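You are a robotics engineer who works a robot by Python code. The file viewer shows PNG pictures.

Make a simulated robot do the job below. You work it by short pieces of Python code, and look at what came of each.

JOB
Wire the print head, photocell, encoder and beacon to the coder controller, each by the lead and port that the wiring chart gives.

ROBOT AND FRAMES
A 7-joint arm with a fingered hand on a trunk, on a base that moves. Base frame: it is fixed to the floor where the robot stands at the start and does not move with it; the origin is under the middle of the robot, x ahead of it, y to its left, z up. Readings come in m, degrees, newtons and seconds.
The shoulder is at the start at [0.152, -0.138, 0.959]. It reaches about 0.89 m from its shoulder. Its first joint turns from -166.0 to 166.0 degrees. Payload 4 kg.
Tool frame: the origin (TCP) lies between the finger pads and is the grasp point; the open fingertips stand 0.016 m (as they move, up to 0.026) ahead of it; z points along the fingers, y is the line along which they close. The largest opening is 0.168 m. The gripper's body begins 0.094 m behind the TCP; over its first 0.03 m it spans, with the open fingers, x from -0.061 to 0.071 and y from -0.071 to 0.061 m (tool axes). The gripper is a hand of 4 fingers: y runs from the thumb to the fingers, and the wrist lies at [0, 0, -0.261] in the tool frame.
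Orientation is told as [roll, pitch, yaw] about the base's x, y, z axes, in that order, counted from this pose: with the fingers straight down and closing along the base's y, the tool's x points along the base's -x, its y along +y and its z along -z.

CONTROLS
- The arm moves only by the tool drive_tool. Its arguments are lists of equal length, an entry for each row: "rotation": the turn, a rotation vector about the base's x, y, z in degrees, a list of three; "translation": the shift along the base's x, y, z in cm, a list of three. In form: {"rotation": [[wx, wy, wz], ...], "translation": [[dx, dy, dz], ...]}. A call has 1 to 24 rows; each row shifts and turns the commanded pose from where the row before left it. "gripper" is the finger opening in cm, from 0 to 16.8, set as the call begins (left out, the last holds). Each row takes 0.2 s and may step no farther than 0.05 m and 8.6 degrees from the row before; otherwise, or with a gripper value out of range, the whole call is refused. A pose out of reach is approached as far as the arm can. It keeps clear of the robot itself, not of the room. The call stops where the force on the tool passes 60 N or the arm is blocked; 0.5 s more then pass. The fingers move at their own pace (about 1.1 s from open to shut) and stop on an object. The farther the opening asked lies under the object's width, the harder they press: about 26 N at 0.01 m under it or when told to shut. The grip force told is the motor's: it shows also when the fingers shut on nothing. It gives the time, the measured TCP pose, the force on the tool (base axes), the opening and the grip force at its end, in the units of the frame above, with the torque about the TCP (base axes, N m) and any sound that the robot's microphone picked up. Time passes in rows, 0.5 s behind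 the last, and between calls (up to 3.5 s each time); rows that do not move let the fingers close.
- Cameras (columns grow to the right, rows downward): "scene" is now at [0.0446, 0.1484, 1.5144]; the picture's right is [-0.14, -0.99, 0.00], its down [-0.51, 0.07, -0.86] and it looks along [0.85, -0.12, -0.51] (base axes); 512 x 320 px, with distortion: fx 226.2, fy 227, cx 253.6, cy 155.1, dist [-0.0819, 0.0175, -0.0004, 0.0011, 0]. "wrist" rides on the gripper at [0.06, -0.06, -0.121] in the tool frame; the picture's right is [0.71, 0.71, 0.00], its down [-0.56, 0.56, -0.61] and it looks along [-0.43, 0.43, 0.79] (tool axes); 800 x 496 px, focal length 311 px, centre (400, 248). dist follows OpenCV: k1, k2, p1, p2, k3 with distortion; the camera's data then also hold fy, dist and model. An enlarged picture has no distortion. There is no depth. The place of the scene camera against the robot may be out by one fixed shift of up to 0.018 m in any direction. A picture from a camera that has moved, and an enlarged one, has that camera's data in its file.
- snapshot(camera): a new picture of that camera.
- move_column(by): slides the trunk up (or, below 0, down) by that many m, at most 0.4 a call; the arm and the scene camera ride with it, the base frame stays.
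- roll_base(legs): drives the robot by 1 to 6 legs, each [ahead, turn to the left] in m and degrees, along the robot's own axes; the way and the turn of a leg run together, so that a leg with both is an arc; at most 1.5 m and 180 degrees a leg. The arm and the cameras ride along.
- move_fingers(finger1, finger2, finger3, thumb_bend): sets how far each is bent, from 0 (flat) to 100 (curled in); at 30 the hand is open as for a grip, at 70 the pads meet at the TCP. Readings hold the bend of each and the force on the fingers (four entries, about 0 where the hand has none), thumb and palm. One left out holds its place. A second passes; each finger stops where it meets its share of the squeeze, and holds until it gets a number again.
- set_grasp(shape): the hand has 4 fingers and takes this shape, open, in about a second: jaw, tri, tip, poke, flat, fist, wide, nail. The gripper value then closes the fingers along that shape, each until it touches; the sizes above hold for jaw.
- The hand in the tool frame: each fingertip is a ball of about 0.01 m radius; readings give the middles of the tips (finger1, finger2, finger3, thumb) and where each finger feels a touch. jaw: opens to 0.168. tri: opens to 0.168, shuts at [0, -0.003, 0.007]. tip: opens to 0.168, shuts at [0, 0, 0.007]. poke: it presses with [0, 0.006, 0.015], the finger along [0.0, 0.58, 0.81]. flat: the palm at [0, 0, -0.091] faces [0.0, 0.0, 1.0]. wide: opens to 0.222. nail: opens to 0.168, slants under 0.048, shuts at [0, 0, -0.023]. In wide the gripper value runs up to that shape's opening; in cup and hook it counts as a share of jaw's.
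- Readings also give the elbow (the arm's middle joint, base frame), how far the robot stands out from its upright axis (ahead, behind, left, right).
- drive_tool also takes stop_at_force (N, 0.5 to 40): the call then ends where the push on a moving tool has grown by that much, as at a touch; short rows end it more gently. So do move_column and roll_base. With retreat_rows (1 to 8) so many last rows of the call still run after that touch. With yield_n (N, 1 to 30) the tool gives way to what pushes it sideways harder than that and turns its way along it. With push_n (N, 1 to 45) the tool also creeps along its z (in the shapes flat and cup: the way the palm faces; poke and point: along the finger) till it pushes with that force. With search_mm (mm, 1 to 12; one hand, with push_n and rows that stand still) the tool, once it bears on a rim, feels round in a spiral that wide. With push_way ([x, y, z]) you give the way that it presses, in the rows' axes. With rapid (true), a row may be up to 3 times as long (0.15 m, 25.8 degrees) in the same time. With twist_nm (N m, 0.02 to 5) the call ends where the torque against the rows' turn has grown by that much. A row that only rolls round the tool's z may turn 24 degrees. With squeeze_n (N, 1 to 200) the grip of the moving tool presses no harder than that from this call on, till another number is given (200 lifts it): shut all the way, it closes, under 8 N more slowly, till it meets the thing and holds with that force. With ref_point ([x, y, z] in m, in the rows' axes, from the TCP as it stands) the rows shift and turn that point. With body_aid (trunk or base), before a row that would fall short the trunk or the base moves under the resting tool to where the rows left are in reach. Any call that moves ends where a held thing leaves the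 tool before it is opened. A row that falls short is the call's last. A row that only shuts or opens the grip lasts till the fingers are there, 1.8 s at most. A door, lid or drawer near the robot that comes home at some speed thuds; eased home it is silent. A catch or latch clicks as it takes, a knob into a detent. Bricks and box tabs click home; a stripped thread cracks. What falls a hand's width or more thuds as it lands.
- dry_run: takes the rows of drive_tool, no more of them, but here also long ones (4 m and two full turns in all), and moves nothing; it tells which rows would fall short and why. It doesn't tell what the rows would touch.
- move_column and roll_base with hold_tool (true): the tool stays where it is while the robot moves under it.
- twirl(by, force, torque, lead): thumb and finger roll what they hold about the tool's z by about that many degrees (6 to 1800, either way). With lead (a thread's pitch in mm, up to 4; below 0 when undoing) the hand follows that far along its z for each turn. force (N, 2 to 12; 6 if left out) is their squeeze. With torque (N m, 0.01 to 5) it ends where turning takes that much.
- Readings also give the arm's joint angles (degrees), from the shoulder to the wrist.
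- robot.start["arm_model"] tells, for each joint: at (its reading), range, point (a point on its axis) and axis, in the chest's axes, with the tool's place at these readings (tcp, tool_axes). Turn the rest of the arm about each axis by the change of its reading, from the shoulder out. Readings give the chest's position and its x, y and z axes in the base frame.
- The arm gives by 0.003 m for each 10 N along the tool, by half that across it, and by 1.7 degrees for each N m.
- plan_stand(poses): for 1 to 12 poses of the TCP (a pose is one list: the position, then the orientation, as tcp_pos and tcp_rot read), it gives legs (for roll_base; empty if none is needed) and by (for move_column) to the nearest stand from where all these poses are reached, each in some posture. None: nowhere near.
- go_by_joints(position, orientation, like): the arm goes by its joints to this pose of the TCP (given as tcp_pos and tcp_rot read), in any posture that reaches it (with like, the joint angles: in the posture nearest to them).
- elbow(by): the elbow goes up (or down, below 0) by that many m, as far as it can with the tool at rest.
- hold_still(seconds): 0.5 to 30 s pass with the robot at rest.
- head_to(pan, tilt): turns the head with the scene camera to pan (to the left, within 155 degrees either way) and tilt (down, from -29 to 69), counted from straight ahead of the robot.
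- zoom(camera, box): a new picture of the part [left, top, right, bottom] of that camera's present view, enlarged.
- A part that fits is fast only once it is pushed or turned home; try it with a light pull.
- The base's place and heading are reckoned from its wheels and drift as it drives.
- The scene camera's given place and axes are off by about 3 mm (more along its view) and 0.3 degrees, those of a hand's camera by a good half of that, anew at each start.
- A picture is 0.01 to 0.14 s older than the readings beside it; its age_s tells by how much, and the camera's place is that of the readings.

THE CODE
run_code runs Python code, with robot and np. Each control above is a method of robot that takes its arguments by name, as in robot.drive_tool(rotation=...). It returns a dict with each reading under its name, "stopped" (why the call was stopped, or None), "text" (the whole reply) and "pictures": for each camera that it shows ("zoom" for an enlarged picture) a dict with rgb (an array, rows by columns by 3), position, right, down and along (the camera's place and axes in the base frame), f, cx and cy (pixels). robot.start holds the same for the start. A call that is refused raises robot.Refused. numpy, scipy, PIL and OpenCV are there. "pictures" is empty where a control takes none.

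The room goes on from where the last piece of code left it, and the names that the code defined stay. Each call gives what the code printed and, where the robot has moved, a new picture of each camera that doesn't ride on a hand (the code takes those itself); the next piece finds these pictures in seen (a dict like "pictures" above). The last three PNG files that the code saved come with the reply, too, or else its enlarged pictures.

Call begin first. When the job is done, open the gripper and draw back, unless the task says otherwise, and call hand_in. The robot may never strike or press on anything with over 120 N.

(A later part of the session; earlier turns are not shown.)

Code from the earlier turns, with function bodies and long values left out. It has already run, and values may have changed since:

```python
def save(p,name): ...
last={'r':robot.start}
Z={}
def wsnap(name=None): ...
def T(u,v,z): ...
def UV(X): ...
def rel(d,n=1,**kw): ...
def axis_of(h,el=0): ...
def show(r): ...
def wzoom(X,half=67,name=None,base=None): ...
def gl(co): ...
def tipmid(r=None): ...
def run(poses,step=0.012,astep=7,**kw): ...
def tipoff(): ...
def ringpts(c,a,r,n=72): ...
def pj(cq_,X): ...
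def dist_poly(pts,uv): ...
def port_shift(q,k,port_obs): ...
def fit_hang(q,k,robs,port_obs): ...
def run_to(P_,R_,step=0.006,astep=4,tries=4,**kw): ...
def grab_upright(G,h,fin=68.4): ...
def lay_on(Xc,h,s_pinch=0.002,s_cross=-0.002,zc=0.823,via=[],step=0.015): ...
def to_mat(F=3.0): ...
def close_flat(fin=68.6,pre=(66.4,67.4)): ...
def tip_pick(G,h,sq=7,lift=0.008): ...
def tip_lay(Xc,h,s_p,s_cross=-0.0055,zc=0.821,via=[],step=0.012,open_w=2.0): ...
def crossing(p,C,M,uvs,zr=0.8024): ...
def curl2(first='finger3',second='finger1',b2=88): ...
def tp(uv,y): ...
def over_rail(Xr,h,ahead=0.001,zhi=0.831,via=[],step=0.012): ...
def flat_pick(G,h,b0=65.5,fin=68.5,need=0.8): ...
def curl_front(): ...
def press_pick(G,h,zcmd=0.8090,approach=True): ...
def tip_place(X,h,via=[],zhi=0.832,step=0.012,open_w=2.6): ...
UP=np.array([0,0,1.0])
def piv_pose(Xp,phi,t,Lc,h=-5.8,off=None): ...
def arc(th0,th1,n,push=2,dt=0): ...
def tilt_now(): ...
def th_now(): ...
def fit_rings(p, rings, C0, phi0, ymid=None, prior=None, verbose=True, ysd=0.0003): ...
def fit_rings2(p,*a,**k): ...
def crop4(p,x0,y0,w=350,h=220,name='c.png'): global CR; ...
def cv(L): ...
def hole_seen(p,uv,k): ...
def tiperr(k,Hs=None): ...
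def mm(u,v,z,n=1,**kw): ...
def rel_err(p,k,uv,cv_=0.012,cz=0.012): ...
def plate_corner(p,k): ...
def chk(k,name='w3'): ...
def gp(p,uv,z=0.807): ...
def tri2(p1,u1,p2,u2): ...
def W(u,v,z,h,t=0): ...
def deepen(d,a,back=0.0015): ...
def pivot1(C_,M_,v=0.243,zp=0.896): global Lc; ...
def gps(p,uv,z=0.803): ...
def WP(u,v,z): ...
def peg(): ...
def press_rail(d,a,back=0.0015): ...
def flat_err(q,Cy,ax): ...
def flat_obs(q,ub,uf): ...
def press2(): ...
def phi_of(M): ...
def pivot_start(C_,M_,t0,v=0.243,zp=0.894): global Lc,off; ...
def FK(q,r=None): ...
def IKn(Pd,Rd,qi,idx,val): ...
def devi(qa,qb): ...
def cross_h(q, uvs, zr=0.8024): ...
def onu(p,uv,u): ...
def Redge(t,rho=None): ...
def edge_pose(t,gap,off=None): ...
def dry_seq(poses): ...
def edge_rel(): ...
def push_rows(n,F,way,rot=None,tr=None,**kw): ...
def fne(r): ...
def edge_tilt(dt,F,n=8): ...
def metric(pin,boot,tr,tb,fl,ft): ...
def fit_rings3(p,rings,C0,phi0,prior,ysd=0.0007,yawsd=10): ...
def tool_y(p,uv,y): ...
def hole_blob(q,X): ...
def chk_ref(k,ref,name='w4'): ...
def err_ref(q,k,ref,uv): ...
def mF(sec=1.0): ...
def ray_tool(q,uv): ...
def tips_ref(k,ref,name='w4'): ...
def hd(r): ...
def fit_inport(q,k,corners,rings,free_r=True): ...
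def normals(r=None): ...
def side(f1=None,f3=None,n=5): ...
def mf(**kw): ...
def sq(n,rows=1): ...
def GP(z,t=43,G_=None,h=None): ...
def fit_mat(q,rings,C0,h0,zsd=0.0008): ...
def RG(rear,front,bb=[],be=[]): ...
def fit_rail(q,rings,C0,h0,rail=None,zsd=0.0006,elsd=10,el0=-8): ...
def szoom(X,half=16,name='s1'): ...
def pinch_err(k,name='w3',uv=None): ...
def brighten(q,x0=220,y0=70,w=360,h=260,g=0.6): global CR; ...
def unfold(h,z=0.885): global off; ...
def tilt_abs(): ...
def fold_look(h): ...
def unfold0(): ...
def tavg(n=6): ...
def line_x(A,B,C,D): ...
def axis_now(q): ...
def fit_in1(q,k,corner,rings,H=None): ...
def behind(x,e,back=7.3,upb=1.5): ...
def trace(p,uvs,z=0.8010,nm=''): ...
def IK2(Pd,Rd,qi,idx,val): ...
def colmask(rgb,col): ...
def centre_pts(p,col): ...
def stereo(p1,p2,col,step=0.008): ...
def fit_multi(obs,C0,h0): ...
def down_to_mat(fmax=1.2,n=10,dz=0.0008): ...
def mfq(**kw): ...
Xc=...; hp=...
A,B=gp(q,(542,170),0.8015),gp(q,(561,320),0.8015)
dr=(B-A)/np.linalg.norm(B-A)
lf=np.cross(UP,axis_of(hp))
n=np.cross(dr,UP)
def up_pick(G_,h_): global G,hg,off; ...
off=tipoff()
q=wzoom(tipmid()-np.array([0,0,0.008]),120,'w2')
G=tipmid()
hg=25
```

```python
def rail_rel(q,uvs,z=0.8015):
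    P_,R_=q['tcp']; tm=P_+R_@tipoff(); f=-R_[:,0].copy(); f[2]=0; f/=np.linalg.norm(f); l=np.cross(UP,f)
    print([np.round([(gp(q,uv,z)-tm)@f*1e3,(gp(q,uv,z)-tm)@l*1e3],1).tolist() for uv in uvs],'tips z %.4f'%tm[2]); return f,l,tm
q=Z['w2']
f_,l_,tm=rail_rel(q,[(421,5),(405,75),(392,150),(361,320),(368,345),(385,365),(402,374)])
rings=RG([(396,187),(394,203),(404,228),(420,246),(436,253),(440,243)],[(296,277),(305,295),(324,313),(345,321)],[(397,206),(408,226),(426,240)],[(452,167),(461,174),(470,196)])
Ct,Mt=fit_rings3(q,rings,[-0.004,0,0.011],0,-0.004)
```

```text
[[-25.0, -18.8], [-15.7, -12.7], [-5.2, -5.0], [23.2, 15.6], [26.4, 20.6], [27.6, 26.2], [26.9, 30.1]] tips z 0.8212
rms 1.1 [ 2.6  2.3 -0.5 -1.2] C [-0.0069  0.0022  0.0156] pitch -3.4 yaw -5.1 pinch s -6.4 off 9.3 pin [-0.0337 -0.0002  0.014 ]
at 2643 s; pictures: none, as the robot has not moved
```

```python
r=rel(-f_*0.0015,1)
r=rel([0,0,-0.009],9,stop_at_force=0.9); show(r); print(tipmid())
r=rel([0,0,-0.001],2); show(r); print(tipmid())
q=wzoom(tipmid()-np.array([0,0,0.004]),100,'w1')
sq(200); mfq(finger2=66.8,thumb_bend=67.8)
last['r']=robot.hold_still(seconds=1.0); show(last['r'])
q=wzoom(tipmid()-np.array([0,0,0.004]),100,'w2')
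```

```text
t 2643.5 pos [0.7125, -0.3753, 0.8287] rot [0.2, 0.1, 24.9] F [0.3, -0.3, 0.0] M [0.0, -0.03, 0.03] w 0.0504 gf 3.5 stop None
t 2645.5 pos [0.713, -0.373, 0.8233] rot [0.2, 0.1, 25.0] F [-0.7, 0.3, 1.6] M [0.04, -0.05, -0.01] w 0.0504 gf 3.6 stop stopped in row 8: the force on the tool changed by as much as was asked; the commanded pose now lies on the row's line, as far along as the tool got
 b 67.0 69.0 tips [0.0144, 0.0063] [-0.0124, 0.0071] ff 3.8 3.6 touch [[-0.0009, 0.0067, 0.0103], [0.0003, -0.0055, 0.0102]] F [-0.7, 0.3, 1.6] z 0.8233
[ 0.71233033 -0.3721831   0.81660398]
t 2646.0 pos [0.713, -0.373, 0.8233] rot [0.2, 0.1, 25.0] F [-0.4, 0.2, 0.8] M [0.04, 0.03, -0.04] w 0.0504 gf 4.0 stop None
 b 67.0 69.0 tips [0.0144, 0.0063] [-0.0124, 0.0071] ff 3.8 3.7 touch [[0.0003, 0.0077, 0.0095], [-0.0003, -0.006, 0.0101]] F [-0.4, 0.2, 0.8] z 0.8233
[ 0.71233033 -0.3721831   0.81660398]
 b 66.0 67.0 tips [0.0172, 0.0068] [-0.016, 0.0066] ff 0.1 0.1 touch [] F [1.1, 1.0, 0.8] z 0.8231
 b 66.0 67.0 tips [0.0172, 0.0068] [-0.016, 0.0066] ff 0.1 0.0 touch [] F [-0.4, 0.5, 1.3] z 0.8232
at 2649 s; pictures: scene, w1.png, w2.png
```

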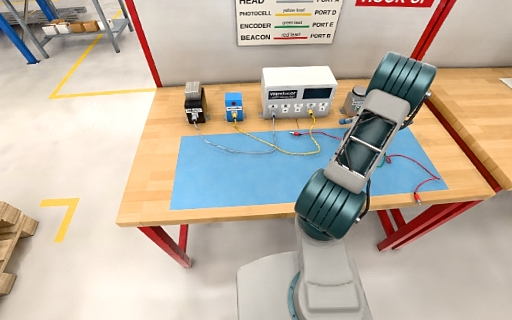

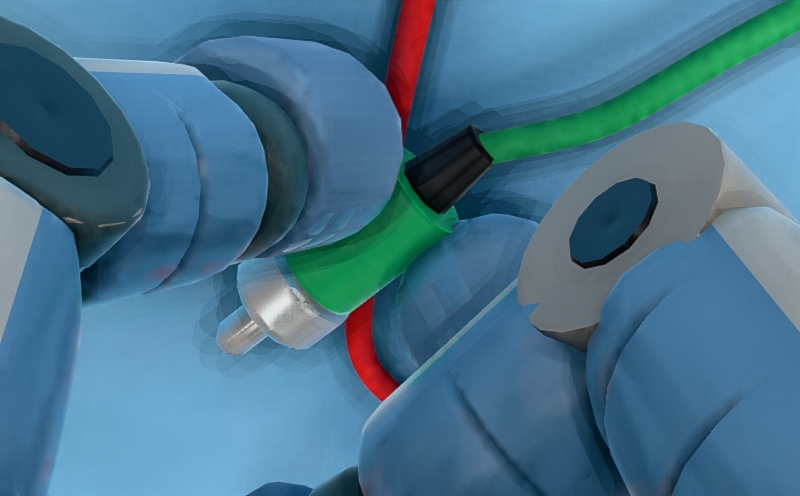

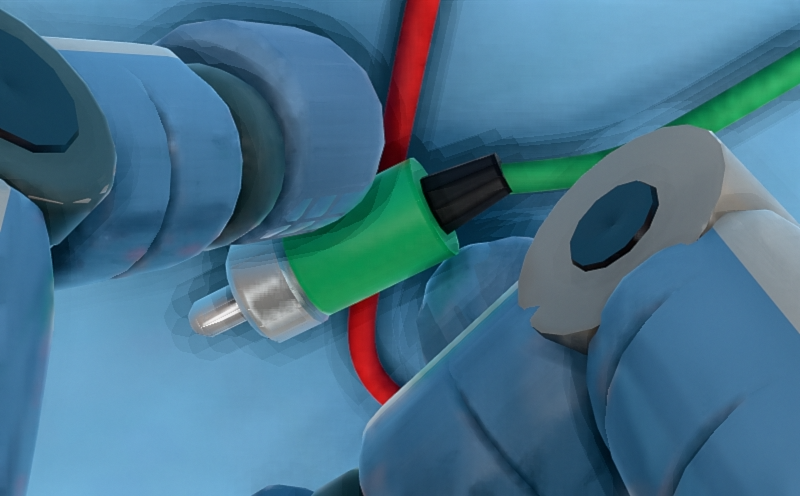

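```python
q=Z['w2']; Z['w0']=q
r0_=RG([(413,158),(411,175),(420,208),(437,238),(454,255),(458,243)],[(283,240),(292,272),(310,300),(330,314)],[(421,180),(428,208),(446,234)],[(494,154),(502,166),(511,192)])
Xc,hp,el=fit_multi([(q,r0_)],np.r_[tipmid()[:2],0.811],10)
fit_rail(q,r0_,Xc,hp,rail=[(400,140),(363,320)],zsd=0.003,el0=0)
off=tipoff(); G=tipmid(); hg=22
run([GP(0.8165,22),GP(0.8165,44)],step=0.002,astep=3); last['r']=robot.hold_still(seconds=0.5); show(last['r']); print((tipmid()-G).round(4),tipmid()[2])
q=wzoom(tipmid()-np.array([0,0,0.004]),67,'w2')
```

```text
rms 0.9 [ 0.7178 -0.3672  0.8049] [10.3 -0.1]
rms 0.9 [ 0.7178 -0.3673  0.8051] head 10.3 el -0.0
tips s -7.4 lat -5.1 up 10.5
rail crosses at s -1.9 angle 50, axis z there 0.8051
 b 66.0 67.0 tips [0.0172, 0.0068] [-0.016, 0.0066] ff 0.0 0.0 touch [] F [0.1, -0.6, 0.1] z 0.8204
[-0.0011 -0.0021 -0.0013] 0.8151746501311129
at 2653 s; pictures: scene, w2.png
```

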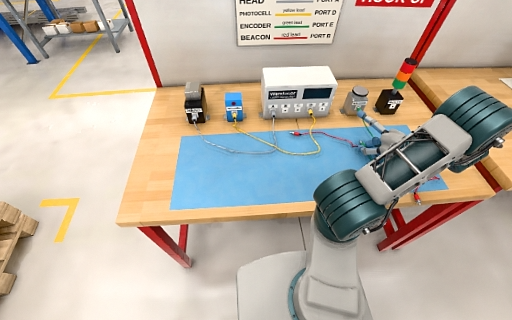

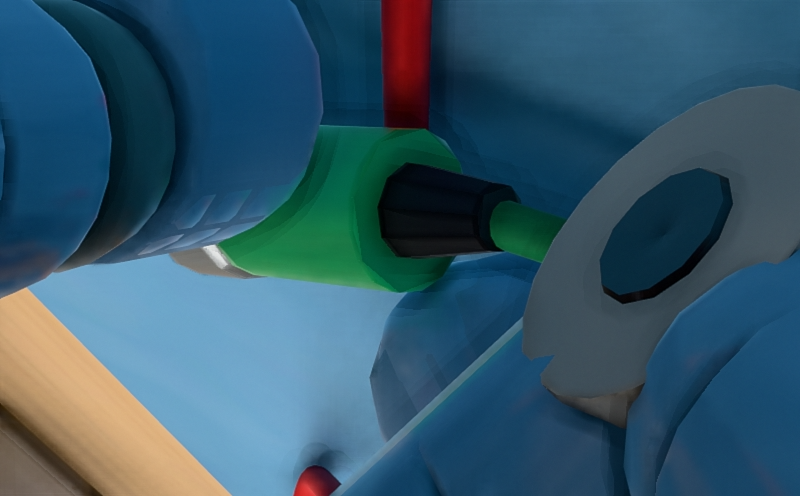

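```python
q=Z['w2']
r1_=RG([(392,133),(364,162),(352,205),(361,255),(385,284),(410,292),(440,278),(420,127),(448,146),(461,170)],[(320,125),(220,242),(235,260),(255,274)],[(410,163),(390,175),(378,208),(384,240),(400,256)],[(518,197),(503,184),(484,193),(474,222),(482,246)])
fit_multi([(q,r1_)],Xc,hp)
X1,h1,e1=fit_multi([(q,r1_),(Z['w0'],r0_)],Xc,hp)
P_,R_=q['tcp']; e=P_+R_@tipoff()-X1; a=axis_of(h1,e1); b=np.cross(UP,a); print('tips s,lat,up',np.round([e@a*1e3,e@b*1e3,e@np.cross(a,b)*1e3],1))
fit_rail(q,r1_,Xc,hp,rail=[(406,10),(406,120)],zsd=0.001)
rail_rel(q,[(406,10),(406,120)])
```

```text
rms 4.5 [ 0.7194 -0.3726  0.81  ] [10.2 -0.7]
rms 8.6 [ 0.7175 -0.3733  0.811 ] [12.5 -0.6]
tips s,lat,up [-4.9 -1.4  4.3]
rms 4.5 [ 0.7197 -0.3722  0.8098] head 10.1 el -0.7
tips s -7.2 lat -2.3 up 5.4
rail crosses at s -3.5 angle 50, axis z there 0.8099
[[-11.4, -11.1], [3.3, 0.3]] tips z 0.8153
at 2653 s; pictures: none, as the robot has not moved
```

```python
G=tipmid()+axis_of(16)*0.001; hg=17
run([GP(0.8148,44)],step=0.002,astep=2)
down_to_mat(dz=0.0007,n=4); print(last['r']['finger forces'],(tipmid()-G).round(4))
q=wzoom(tipmid()-np.array([0,0,0.002]),67,'w1')
```

```text
z 0.8117 [0.1, 0.1, 0.0, 0.0, 0.0, 0.0] None
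[0.1, 0.1, 0.0, 0.0, 0.0, 0.0] [ 0.0018 -0.0003 -0.0035]
at 2657 s; pictures: scene, w1.png
```

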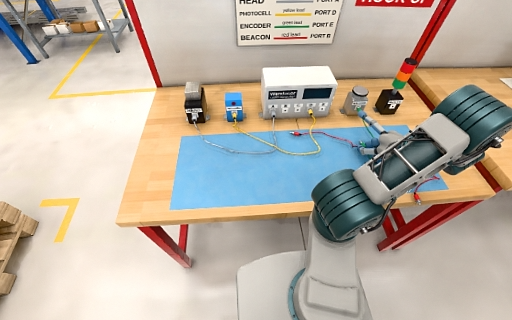

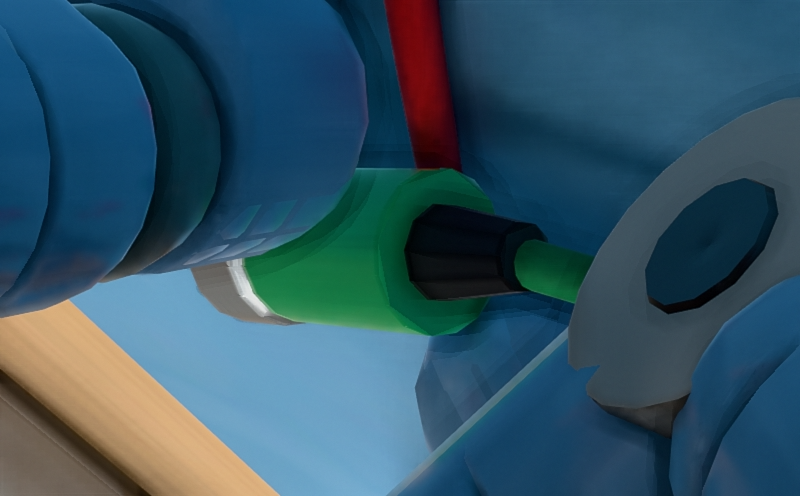

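```python
sq(8); mfq(finger2=72,thumb_bend=68.5); mfq(finger2=72)
r=rel([0,0,0.005],3); show(r); tavg(4)
q=wzoom(tipmid()-np.array([0,0,0.002]),67,'w2')
```

```text
b 66.0 68.0 tips [0.0166, 0.0081] [-0.0137, 0.0077] ff 2.3 1.5 touch [[0.0036, 0.0112, 0.011], [-0.001, -0.0054, 0.0079]] F [-1.4, -0.8, 1.1] z 0.8171
 b 66.0 68.0 tips [0.0158, 0.0086] [-0.0137, 0.0072] ff 2.4 1.6 touch [[0.0032, 0.0106, 0.0113], [-0.0007, -0.006, 0.0087]] F [-0.3, 0.6, 1.5] z 0.8174
t 2659.7 pos [0.7084, -0.3756, 0.8219] rot [0.5, -44.0, 17.0] F [0.5, 0.4, 0.8] M [0.0, 0.01, 0.01] w 0.0506 gf 1.6 stop None
 b 66.0 68.0 tips [0.0158, 0.0086] [-0.0137, 0.0072] ff 1.7 1.6 touch [[0.0008, 0.0077, 0.0068], [-0.0006, -0.0061, 0.0086]] F [0.5, 0.4, 0.8] z 0.8219
touch [[0.8, 7.8, 7.1], [-0.8, -6.2, 9.0]] tips [[0.0, 15.8, 8.6], [0.8, -13.7, 7.2]] off [ 0.5 -0. ] [0.0, 1.6, 0.0, 0.0, 1.6, 0.1]
at 2661 s; pictures: scene, w2.png
```

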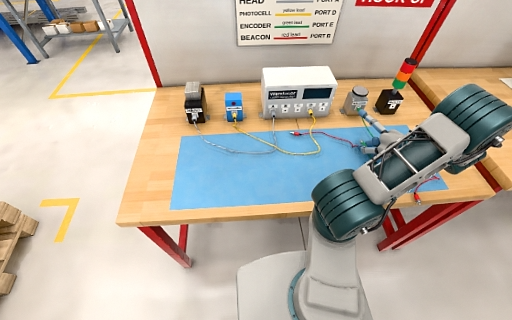

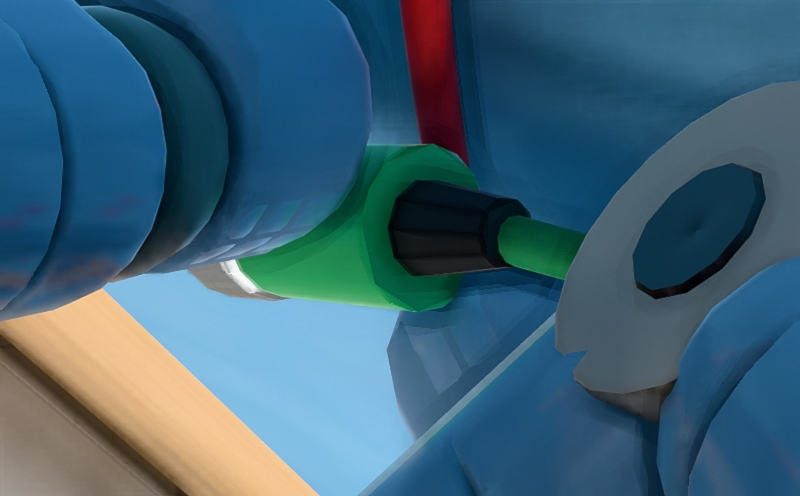

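```python
sq(12); mfq(finger2=72,thumb_bend=68.6); tavg(4)
q=wzoom(tipmid()-np.array([0,0,0.002]),67,'w2'); brighten(q,180,100,400,260)
```

```text
b 67.0 68.0 tips [0.0141, 0.0085] [-0.0124, 0.0064] ff 4.7 4.6 touch [[0.0009, 0.0078, 0.0067], [-0.0001, -0.0058, 0.0077]] F [-0.6, -0.7, -0.3] z 0.8218
touch [[0.9, 7.8, 6.9], [0.0, -6.4, 7.6]] tips [[-0.5, 14.1, 8.5], [0.1, -12.4, 6.4]] off [ 0.1 -0.8] [0.0, 4.7, 0.1, 0.0, 4.6, 0.0]
at 2663 s; pictures: scene, w2.png, c.png
```

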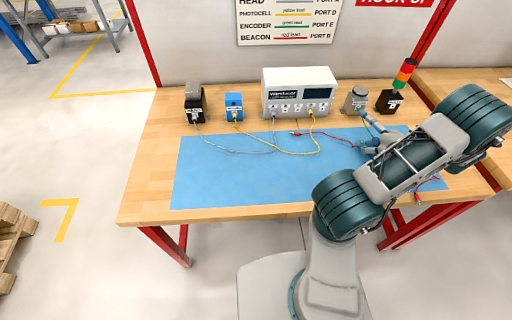

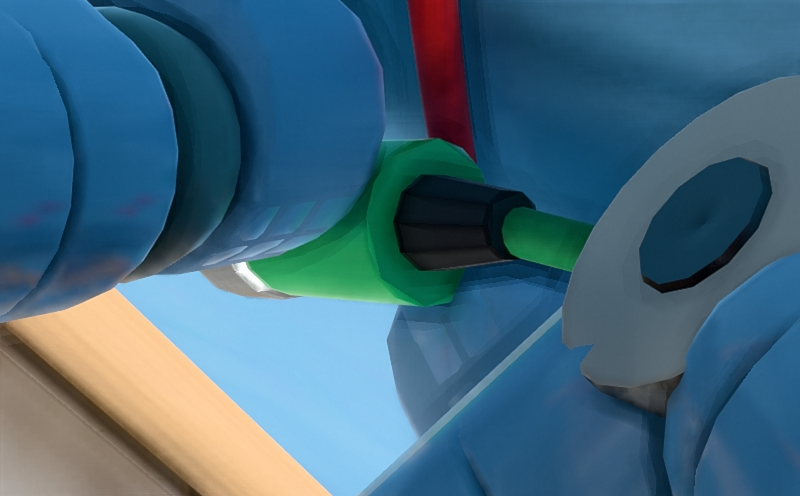

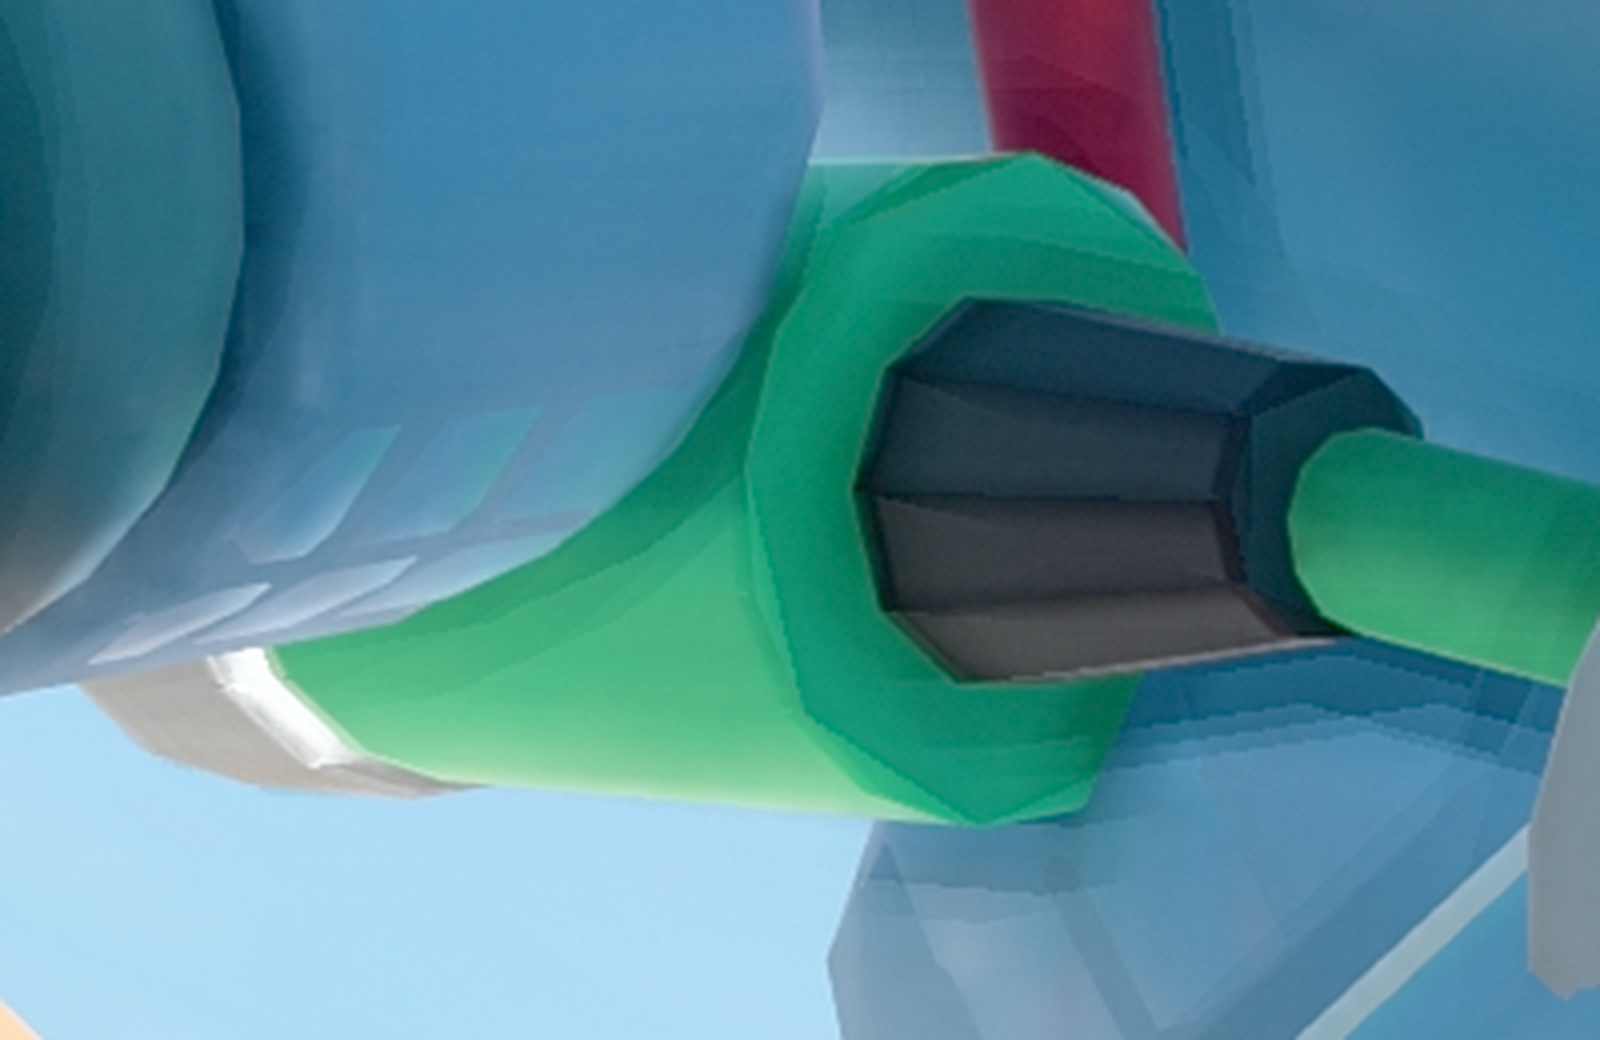

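```python
rings=RG(cv([(1030,152),(1130,192),(1190,260),(920,165),(830,225),(775,340),(748,465),(757,600),(800,715),(880,795),(980,825),(1085,808),(1135,685)]),cv([(270,652),(300,700),(360,750),(450,780)]),cv([(968,298),(888,368),(856,488),(880,608),(958,682)]),cv([(1370,370),(1420,425),(1290,365),(1240,415),(1225,500),(1240,590),(1295,637)]))
CH,MH=fit_rings3(q,rings,[-0.004,0,0.011],44,-0.005)
axis_now(q)
```

```text
rms 1.9 [ 1.7  0.6 -0.9 -0.6] C [-0.0034  0.001   0.0134] pitch 42.2 yaw -9.0 pinch s -6.3 off 2.3 pin [-0.0231 -0.0032  0.0313]
axis yaw 14.0 pitch 1.9
at 2663 s; pictures: none, as the robot has not moved
```

```python
r=rel(axis_of(8)*0.0042,2)
r=rel([0,0,-0.004],4); show(r); print(tipmid())
q=wzoom(tipmid()-np.array([0,0,0.002]),67,'w1')
sq(200); mfq(finger2=66.8,thumb_bend=67.8)
last['r']=robot.hold_still(seconds=0.8); show(last['r'])
q=wzoom(tipmid()-np.array([0,0,0.002]),67,'w2')
```

```text
t 2664.2 pos [0.7128, -0.3749, 0.8209] rot [0.5, -44.0, 17.0] F [0.3, 1.5, -0.6] M [-0.01, 0.03, 0.0] w 0.05 gf 4.0 stop None
t 2665.3 pos [0.7134, -0.3758, 0.8184] rot [0.5, -44.0, 17.0] F [0.4, -0.2, -0.4] M [0.04, -0.02, 0.01] w 0.05 gf 4.5 stop None
 b 67.0 68.0 tips [0.0141, 0.0085] [-0.0124, 0.0064] ff 4.7 4.6 touch [[0.0016, 0.0077, 0.0073], [-0.0005, -0.0054, 0.008]] F [0.4, -0.2, -0.4] z 0.8184
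[ 0.71821402 -0.37337142  0.81318539]
 b 66.0 67.0 tips [0.0182, 0.0072] [-0.0161, 0.0067] ff 0.1 0.1 touch [] F [0.2, 0.8, -0.3] z 0.8183
 b 66.0 67.0 tips [0.0182, 0.0072] [-0.0161, 0.0067] ff 0.0 0.1 touch [] F [0.9, -0.5, 0.4] z 0.8183
at 2668 s; pictures: scene, w1.png, w2.png
```

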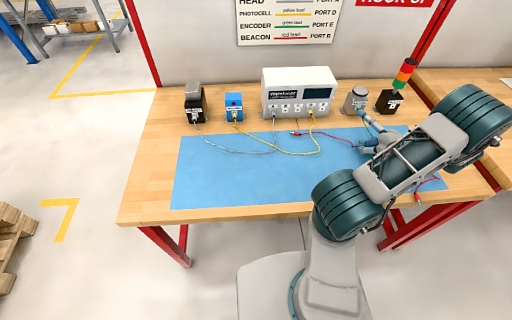

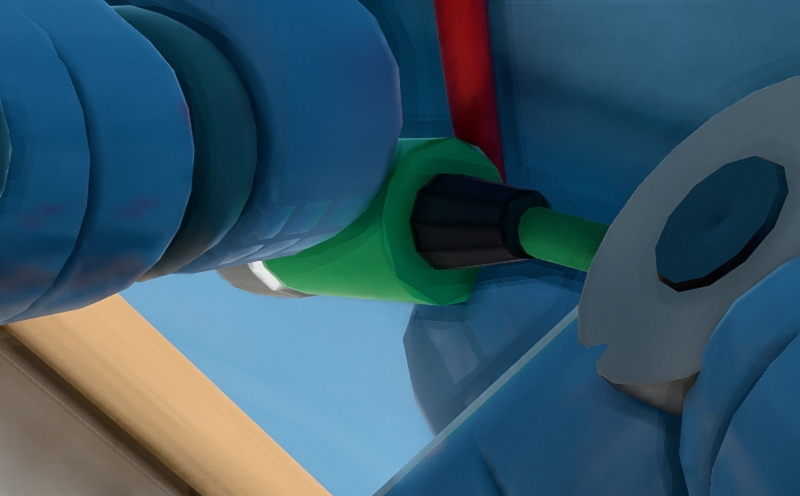

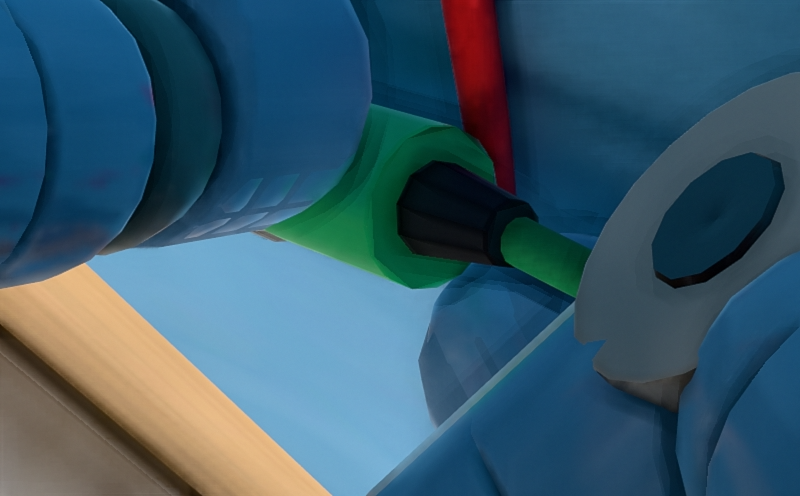

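```python
q=Z['w2']
r1_=RG([(415,135),(385,165),(372,210),(377,258),(398,281),(417,289),(445,284),(450,126),(478,140),(494,168)],[(375,105),(266,229),(280,238)],[(435,160),(412,174),(398,205),(400,236),(414,252)],[(537,217),(526,202),(503,205),(490,228),(493,257)])
X1,h1,e1=fit_rail(q,r1_,np.r_[tipmid()[:2],0.81],0,rail=[(469,10),(490,140)],zsd=0.0006)
rail_rel(q,[(469,10),(490,140)])
```

```text
rms 4.6 [ 0.722  -0.3734  0.809 ] head 5.0 el -9.2
tips s -5.3 lat 1.3 up 2.8
rail crosses at s -10.3 angle 56, axis z there 0.8106
[[-16.9, -12.3], [-2.3, 2.0]] tips z 0.8126
at 2668 s; pictures: none, as the robot has not moved
```

```python
off=tipoff(); G=tipmid()+axis_of(100)*0.0005; hg=12
run([GP(0.8128,44)],step=0.002,astep=2); print(tipmid()); 
if tipmid()[2]>0.8123: down_to_mat(dz=0.0006,n=2)
sq(8); mfq(thumb_bend=68.5); mfq(finger2=72); 
r=rel([0,0,0.0005],1); mfq(finger2=72)
r=rel([0,0,0.005],3); show(r)
q=wzoom(tipmid()-np.array([0,0,0.002]),67,'w2')
```

```text
[ 0.71708319 -0.37300137  0.81336895]
z 0.8132 [0.1, 0.0, 0.0, 0.1, 0.0, 0.0] None
 b 66.0 68.0 tips [0.0182, 0.0072] [-0.013, 0.0065] ff 0.5 0.6 touch [[0.0011, 0.0092, 0.0077], [0.0, -0.0052, 0.0086]] F [-0.3, -0.2, -0.2] z 0.8182
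 b 66.0 67.0 tips [0.0168, 0.0077] [-0.016, 0.0066] ff 0.5 0.4 touch [[0.0018, 0.0111, 0.0117], [-0.0009, -0.0066, 0.0101]] F [-0.3, -0.1, -0.5] z 0.8181
t 2673.9 pos [0.7127, -0.3739, 0.8186] rot [-0.6, -43.7, 12.5] F [-0.1, -0.6, 1.2] M [0.02, -0.02, 0.04] w 0.0508 gf 2.6 stop None
 b 68.0 68.0 tips [0.0137, 0.0071] [-0.0125, 0.0056] ff 0.3 0.3 touch [[0.0007, 0.0064, 0.0115], [-0.0009, -0.005, 0.0102]] F [-0.9, 0.1, -1.0] z 0.8185
t 2676.4 pos [0.7136, -0.3743, 0.8218] rot [-0.6, -43.7, 12.5] F [0.4, -0.5, 0.4] M [-0.02, 0.02, 0.02] w 0.0497 gf 0.1 stop None
 b 69.0 68.0 tips [0.0107, 0.0072] [-0.0133, 0.0073] ff 0.1 0.0 touch [] F [0.4, -0.5, 0.4] z 0.8218
at 2676 s; pictures: scene, w2.png
```

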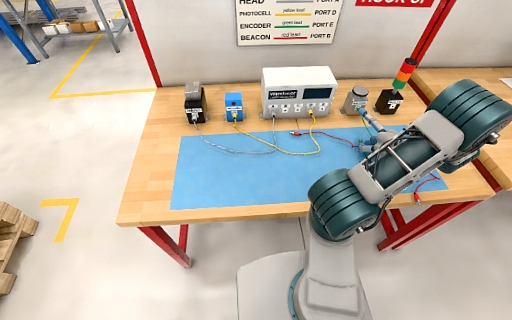

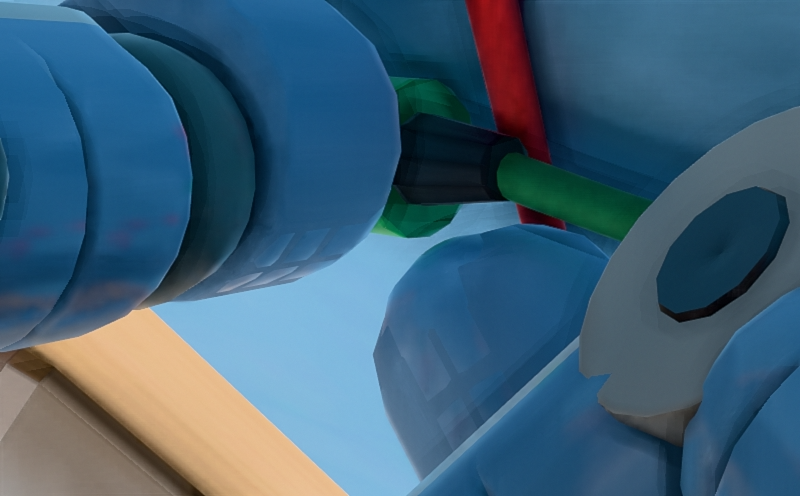

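```python
sq(200); mfq(finger2=64.5,thumb_bend=65); off=tipoff()
Gs=G.copy()
rel([0,0,0.012],2)
G=T(-0.17,-0.165,0.8); G=T(-0.21,-0.15,0.8); hg=12
run([GP(0.835,44),GP(0.835,52)],step=0.008,astep=3); print(last['r']['joint angles'])
r=run([GP(0.818,52)],step=0.002,stop_at_force=2.0); print(tipmid()[2],r['finger forces'],r['touch'] if 'touch' in r else None)
if not r['stopped']:
    r=run([GP(0.810,52)],step=0.001,stop_at_force=1.5); print(tipmid()[2],r['finger forces'],r.get('touch'),r['force'],r['moment'])
w=wsnap('w')
z=robot.zoom(camera='scene',box=[300,100,420,180]); save(z['pictures']['zoom'],'z2.png')
```

```text
b 64.0 65.0 tips [0.022, 0.0073] [-0.0197, 0.0076] ff 0.0 0.0 touch [] F [-0.1, 0.3, 0.6] z 0.8217
t 2678.4 pos [0.7123, -0.3741, 0.8346] rot [-0.6, -43.7, 12.5] F [-0.7, 0.4, -0.1] M [0.0, -0.03, 0.01] w 0.0519 gf 0.1 stop None
[-2.7, 87.6, 38.9, 122.6, -55.7, 20.4, -171.5]
0.8189367708805139 [0.0, 0.0, 0.0, 0.0, 0.0, 0.0] None
STOP stopped in row 10: the force on the tool changed by as much as was asked; the co
0.8115367708805138 [0.0, 0.3, 0.0, 0.0, 0.5, 0.1] [None, None, None, [0.0054, -0.0206, 0.0182]] [0.0, 0.0, 0.7] [-0.03, -0.05, -0.02]
at 2686 s; pictures: scene, w.png, z2.png
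```

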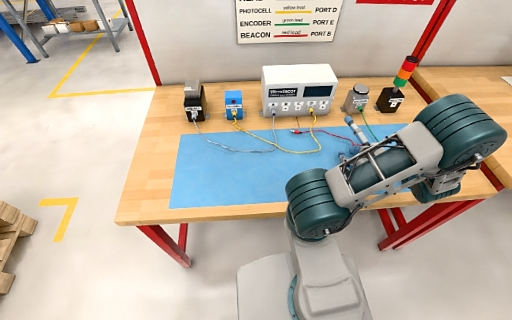

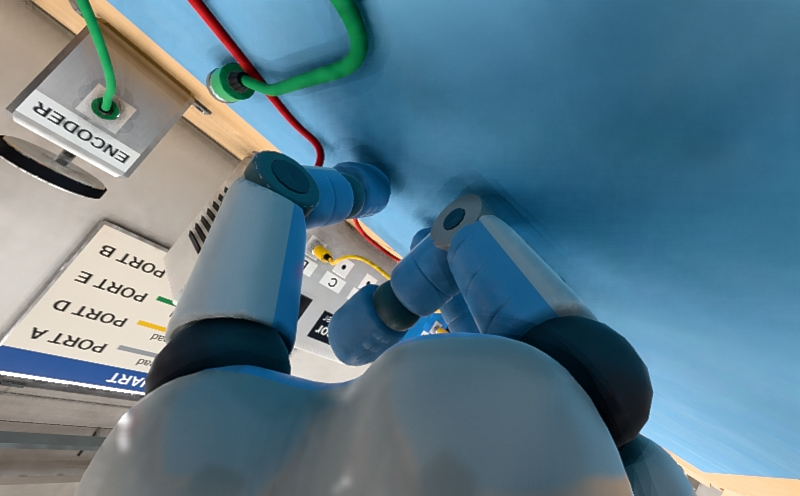

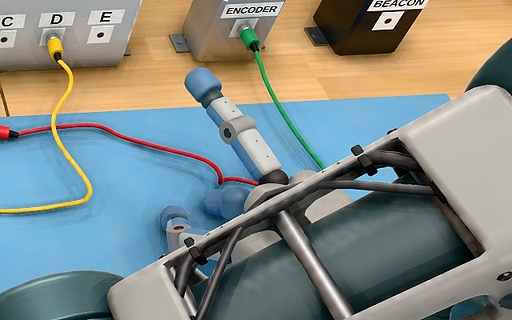

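```python
run([GP(0.84,48)],step=0.008,astep=3)
G=Gs+axis_of(10)*0.008+axis_of(-80)*0.005; hg=8
run([GP(0.85,25),GP(0.83,0)],step=0.01,astep=4); last['r']=robot.hold_still(seconds=0.5); print(UV(tipmid()),last['r']['joint angles'])
q=wzoom(np.r_[G[:2],0.807],90,'w2')
```

```text
[-0.1662667  -0.23234277  0.82924351] [-2.3, 46.5, 40.3, 80.3, -0.3, 59.0, -146.5]
at 2692 s; pictures: scene, w2.png
```

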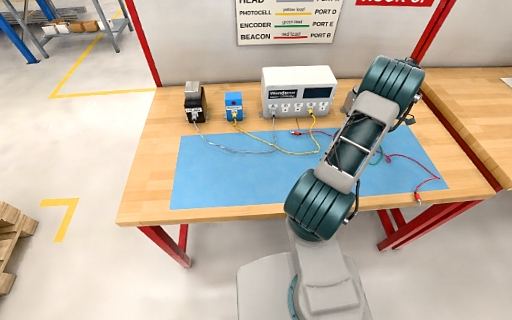

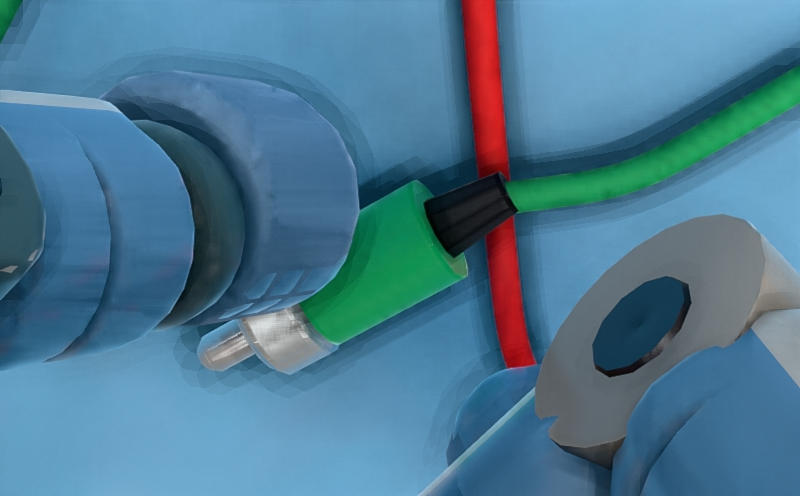

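```python
q=Z['w2']
Xc,hp=fit_mat(q,RG([(415,180),(413,196),(425,230),(445,260),(462,278),(468,263)],[(300,305),(315,328),(337,344)],[(425,204),(435,232),(453,256)],[(498,172),(507,180),(518,210)]),np.r_[G[:2],0.807],-3)
A,B=gp(q,(499,220),0.8015),gp(q,(512,330),0.8015); dr=(B-A)/np.linalg.norm(B-A); print('rail head',np.degrees(np.arctan2(dr[1],dr[0])))
n=np.cross(dr,UP)
for s_ in (-0.002,0,0.002):
  for dh in (0,-8):
    G=Xc+s_*axis_of(hp); lf=np.cross(UP,axis_of(hp+dh));  print(s_,dh,'left ball dist',((G+lf*0.015-A)@n*1e3).round(1),((G+lf*0.0195-A)@n*1e3).round(1))
```

```text
rms 1.7 [ 0.7322 -0.373   0.8062] head -5.0 el 0.6
tips at s -6.2 lat -2.0 z 0.8308
rail head 61.317622649892776
-0.002 0 left ball dist 8.7 6.8
-0.002 -8 left ball dist 10.6 9.4
0 0 left ball dist 10.5 8.7
0 -8 left ball dist 12.5 11.2
0.002 0 left ball dist 12.3 10.5
0.002 -8 left ball dist 14.3 13.1
at 2692 s; pictures: none, as the robot has not moved
```

```python
up_pick(Xc+0.0005*axis_of(hp),hp-3)
ff=last['r']['finger forces']
if min(ff[1],ff[4])>2:
    off=tipoff()
    run([W(-0.165,-0.24,0.835,-5),W(-0.185,-0.275,0.838,-10),W(-0.205,-0.27,0.832,10),W(-0.195,-0.247,0.826,22),W(-0.179,-0.234,0.823,23)],step=0.008,astep=4); show(last['r'])
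    last['r']=robot.hold_still(seconds=0.5); print(last['r']['joint angles'])
    G=tipmid(); hg=20; dry_seq([GP(0.813,14),GP(0.813,28),GP(0.813,40),GP(0.813,51)])
q=wzoom(tipmid()-np.array([0,0,0.008]),120,'w2')
```

```text
b 65.0 65.0 tips [0.0197, 0.0068] [-0.0197, 0.0076] ff 0.0 0.1 touch [] F [0.2, 0.1, 0.3] z 0.8366
t 2696.1 pos [0.7315, -0.3726, 0.8217] rot [0.4, 0.0, -7.7] F [-0.5, 0.1, 0.2] M [0.0, 0.05, 0.03] w 0.0518 gf 0.0 stop None
[-0.0009  0.0004  0.0083]
z 0.8101 [0.0, 0.0, 0.1, 0.0, 0.5, 0.0] [None, None, None, [-0.0018, -0.0215, 0.0178]]
 b 66.0 66.0 tips [0.0181, 0.0068] [-0.0179, 0.0064] ff 0.0 0.3 touch [[-0.0015, -0.0145, 0.0141]] F [-0.2, -0.4, 0.1] z 0.8174
 b 67.0 68.0 tips [0.015, 0.0083] [-0.014, 0.0073] ff 2.9 1.0 touch [[-0.0012, 0.0123, 0.0154], [-0.0004, -0.0056, 0.0101]] F [0.4, 1.1, 1.7] z 0.819
 b 68.0 68.0 tips [0.0131, 0.0075] [-0.014, 0.0073] ff 2.9 2.5 touch [[-0.0007, 0.0064, 0.0095], [-0.0004, -0.0073, 0.0103]] F [-0.5, 0.5, -1.1] z 0.8189
t 2703.8 pos [0.7321, -0.3728, 0.8216] rot [0.3, 0.1, -7.8] F [0.4, -0.4, 0.1] M [-0.01, -0.03, 0.0] w 0.0504 gf 2.4 stop None
 b 70.0 69.0 tips [0.0111, 0.0062] [-0.014, 0.0073] ff 1.9 2.2 touch [[-0.0004, 0.0048, 0.0105], [0.0004, -0.0061, 0.0107]] F [0.4, -0.4, 0.1] z 0.8216
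t 2705.1 pos [0.7327, -0.375, 0.8266] rot [0.3, 0.1, -7.8] F [-0.1, -0.4, -0.2] M [-0.01, 0.0, 0.01] w 0.0499 gf 0.2 stop stopped in row 3: the held thing left the tool; the commanded pose is now the measured one
 b 71.0 68.0 tips [0.0081, 0.0045] [-0.014, 0.0073] ff 0.1 0.4 touch [[0.0, -0.0094, 0.0146]] F [-0.1, -0.4, -0.2] z 0.8266
[ 0.73268991 -0.37794494  0.82068395]
at 2705 s; pictures: scene, w2.png
```

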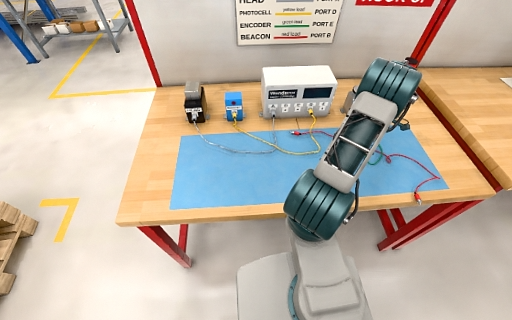

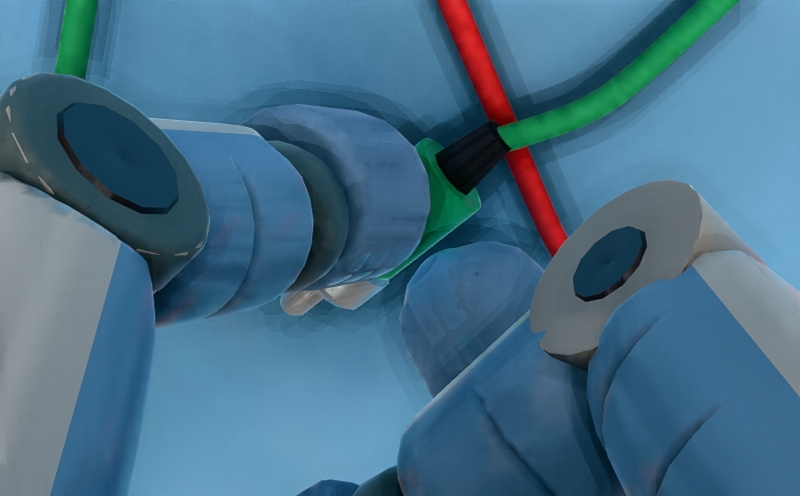

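```python
sq(200); mfq(finger2=64.5,thumb_bend=65); off=tipoff()
G=Xc+axis_of(-95)*0.002; hg=-6
run([GP(0.824,0)],step=0.004,astep=2); last['r']=robot.hold_still(seconds=0.5)
q=wzoom(np.r_[G[:2],0.807],90,'w2')
```

```text
b 64.0 65.0 tips [0.0207, 0.0074] [-0.0208, 0.0072] ff 0.0 0.1 touch [] F [0.0, 0.0, -0.4] z 0.8264
at 2708 s; pictures: scene, w2.png
```

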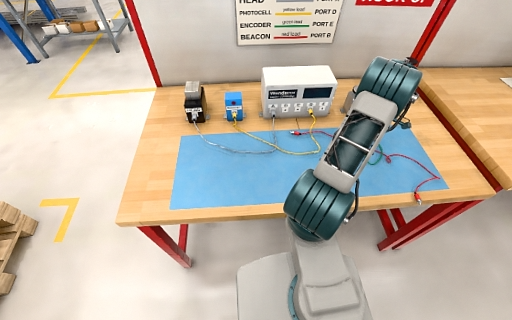

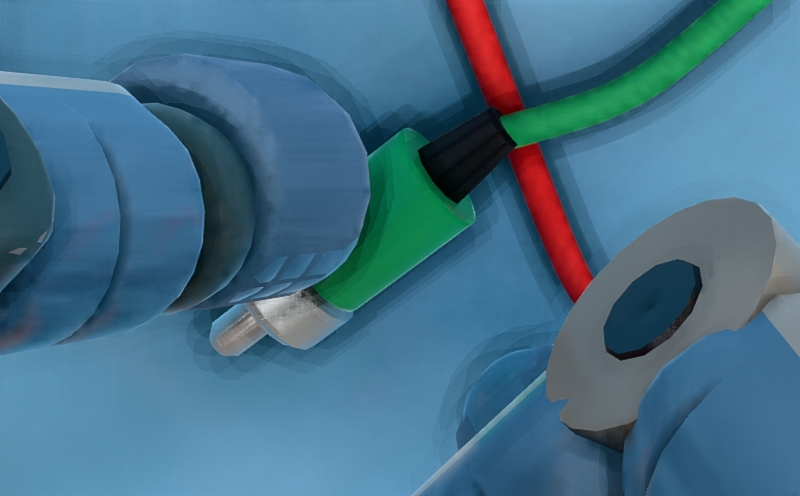

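```python
q=Z['w2']
Xc,hp=fit_mat(q,RG([(408,128),(405,145),(420,178),(443,207),(468,226),(475,212)],[(312,288),(330,305),(351,311)],[(419,152),(431,180),(456,203)],[(490,108),(500,116),(515,146)]),np.r_[G[:2],0.807],-8)
def up_pick(G_,h_):
    global G,hg,off
    G=G_; hg=h_; sq(200); mfq(finger2=65.2,thumb_bend=65.5); off=tipoff()
    run([GP(0.822,0),GP(0.8155,0)],step=0.004,astep=2); tm=tipmid(); d=G-tm; d[2]=0; rel(d*0.7,1); print((tipmid()-G).round(4))
    down_to_mat()
    mfq(finger2=66.3,thumb_bend=66.6)
    rel([0,0,-0.0006],1)
    sq(10); mfq(finger2=72,thumb_bend=68.3); 
    r=push_rows(2,2.5,[0,0,-1]); show(r)
    mfq(finger2=72,thumb_bend=68.5)
    r=rel([0,0,0.003],3); show(r)
    r=rel([0,0,0.008],3); show(r); print(tipmid())
    ff=last['r']['finger forces']; return min(ff[1],ff[4])>2
ok=up_pick(Xc-0.001*axis_of(hp),hp); print(ok)
q=wzoom(tipmid(),90,'w2')
```

```text
rms 2.1 [ 0.734  -0.3764  0.8056] head -11.2 el 0.6
tips at s -2.2 lat 3.1 z 0.8239
 b 65.0 65.0 tips [0.0189, 0.0078] [-0.0209, 0.007] ff 0.1 0.0 touch [] F [-0.2, -0.2, 0.2] z 0.8312
t 2710.9 pos [0.7324, -0.374, 0.8246] rot [-0.2, -0.3, -11.2] F [0.3, 0.3, -0.3] M [0.0, 0.01, -0.03] w 0.0516 gf 0.1 stop None
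[-0.0008  0.0012  0.0116]
z 0.8106 [0.0, 1.3, 0.1, 0.1, 0.0, 0.1] [None, [0.0027, 0.0216, 0.0181], None, None]
 b 65.0 66.0 tips [0.0187, 0.0055] [-0.0189, 0.0075] ff 0.3 0.9 touch [[0.003, -0.0197, 0.0184]] F [0.8, -0.1, 0.7] z 0.818
t 2716.1 pos [0.7335, -0.3742, 0.8185] rot [-0.4, -0.3, -11.1] F [-0.2, -1.4, 3.1] M [-0.06, 0.04, 0.03] w 0.0512 gf 1.3 stop None
 b 67.0 68.0 tips [0.0149, 0.0076] [-0.0137, 0.0071] ff 5.7 1.2 touch [[0.0019, 0.0151, 0.0173], [-0.0001, -0.0059, 0.0106]] F [-0.5, 1.4, 4.0] z 0.8185
 b 67.0 69.0 tips [0.0149, 0.0076] [-0.0133, 0.0067] ff 4.8 3.1 touch [[0.0009, 0.0105, 0.0136], [-0.0004, -0.0063, 0.0112]] F [0.3, -0.3, 3.2] z 0.8193
 b 68.0 68.0 tips [0.0137, 0.0067] [-0.0136, 0.0078] ff 4.5 3.7 touch [[0.0004, 0.0071, 0.0117], [-0.0001, -0.0071, 0.0101]] F [-0.6, 0.6, 1.7] z 0.8182
t 2721.9 pos [0.7347, -0.3737, 0.8212] rot [-0.4, -0.2, -11.1] F [-0.6, -0.3, -0.3] M [0.0, 0.03, -0.03] w 0.0505 gf 3.3 stop None
 b 69.0 68.0 tips [0.0121, 0.0074] [-0.0136, 0.0078] ff 2.9 2.9 touch [[0.0, 0.0051, 0.0103], [0.0003, -0.0065, 0.0102]] F [-0.6, -0.3, -0.3] z 0.8212
t 2723.2 pos [0.7335, -0.3736, 0.829] rot [-0.4, -0.3, -11.1] F [-0.1, 0.2, 0.0] M [-0.02, 0.0, -0.02] w 0.05 gf 0.0 stop stopped in row 3: the held thing left the tool; the commanded pose is now the measured one
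 b 72.0 68.0 tips [0.0059, 0.0045] [-0.0136, 0.0078] ff 0.0 0.0 touch [] F [-0.1, 0.2, 0.0] z 0.829
[ 0.73219323 -0.37731068  0.82287397]
False
at 2723 s; pictures: scene, w2.png
```

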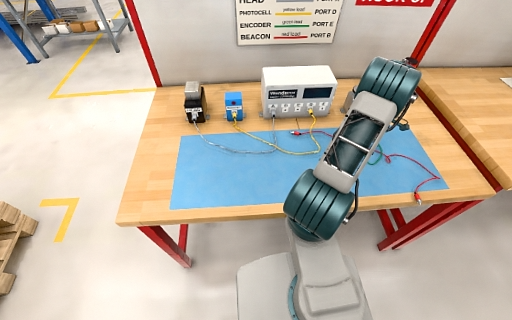

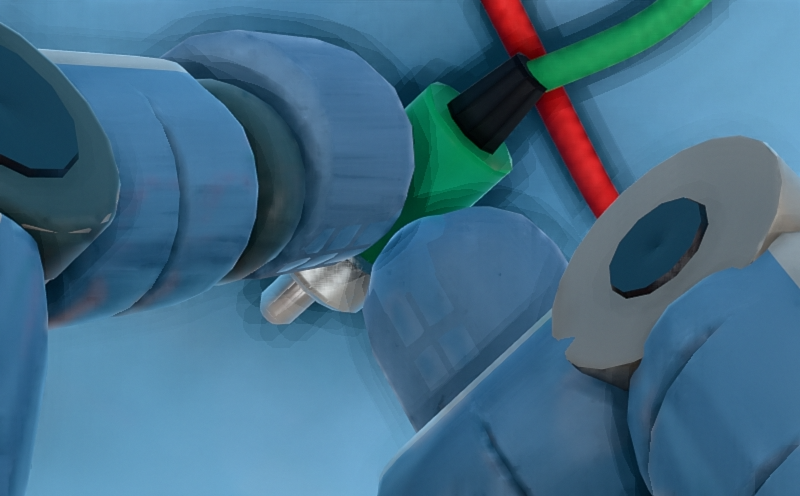

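```python
sq(200); mfq(finger2=64.5,thumb_bend=65); off=tipoff()
G=Xc+axis_of(-95)*0.001-axis_of(hp)*0.002; hg=-8
run([GP(0.824,0)],step=0.004,astep=2); last['r']=robot.hold_still(seconds=0.5)
q=wzoom(np.r_[G[:2],0.807],90,'w2')
```

```text
b 65.0 65.0 tips [0.0216, 0.0055] [-0.0204, 0.0068] ff 0.0 0.1 touch [] F [0.3, 0.0, 0.2] z 0.8289
at 2726 s; pictures: scene, w2.png
```

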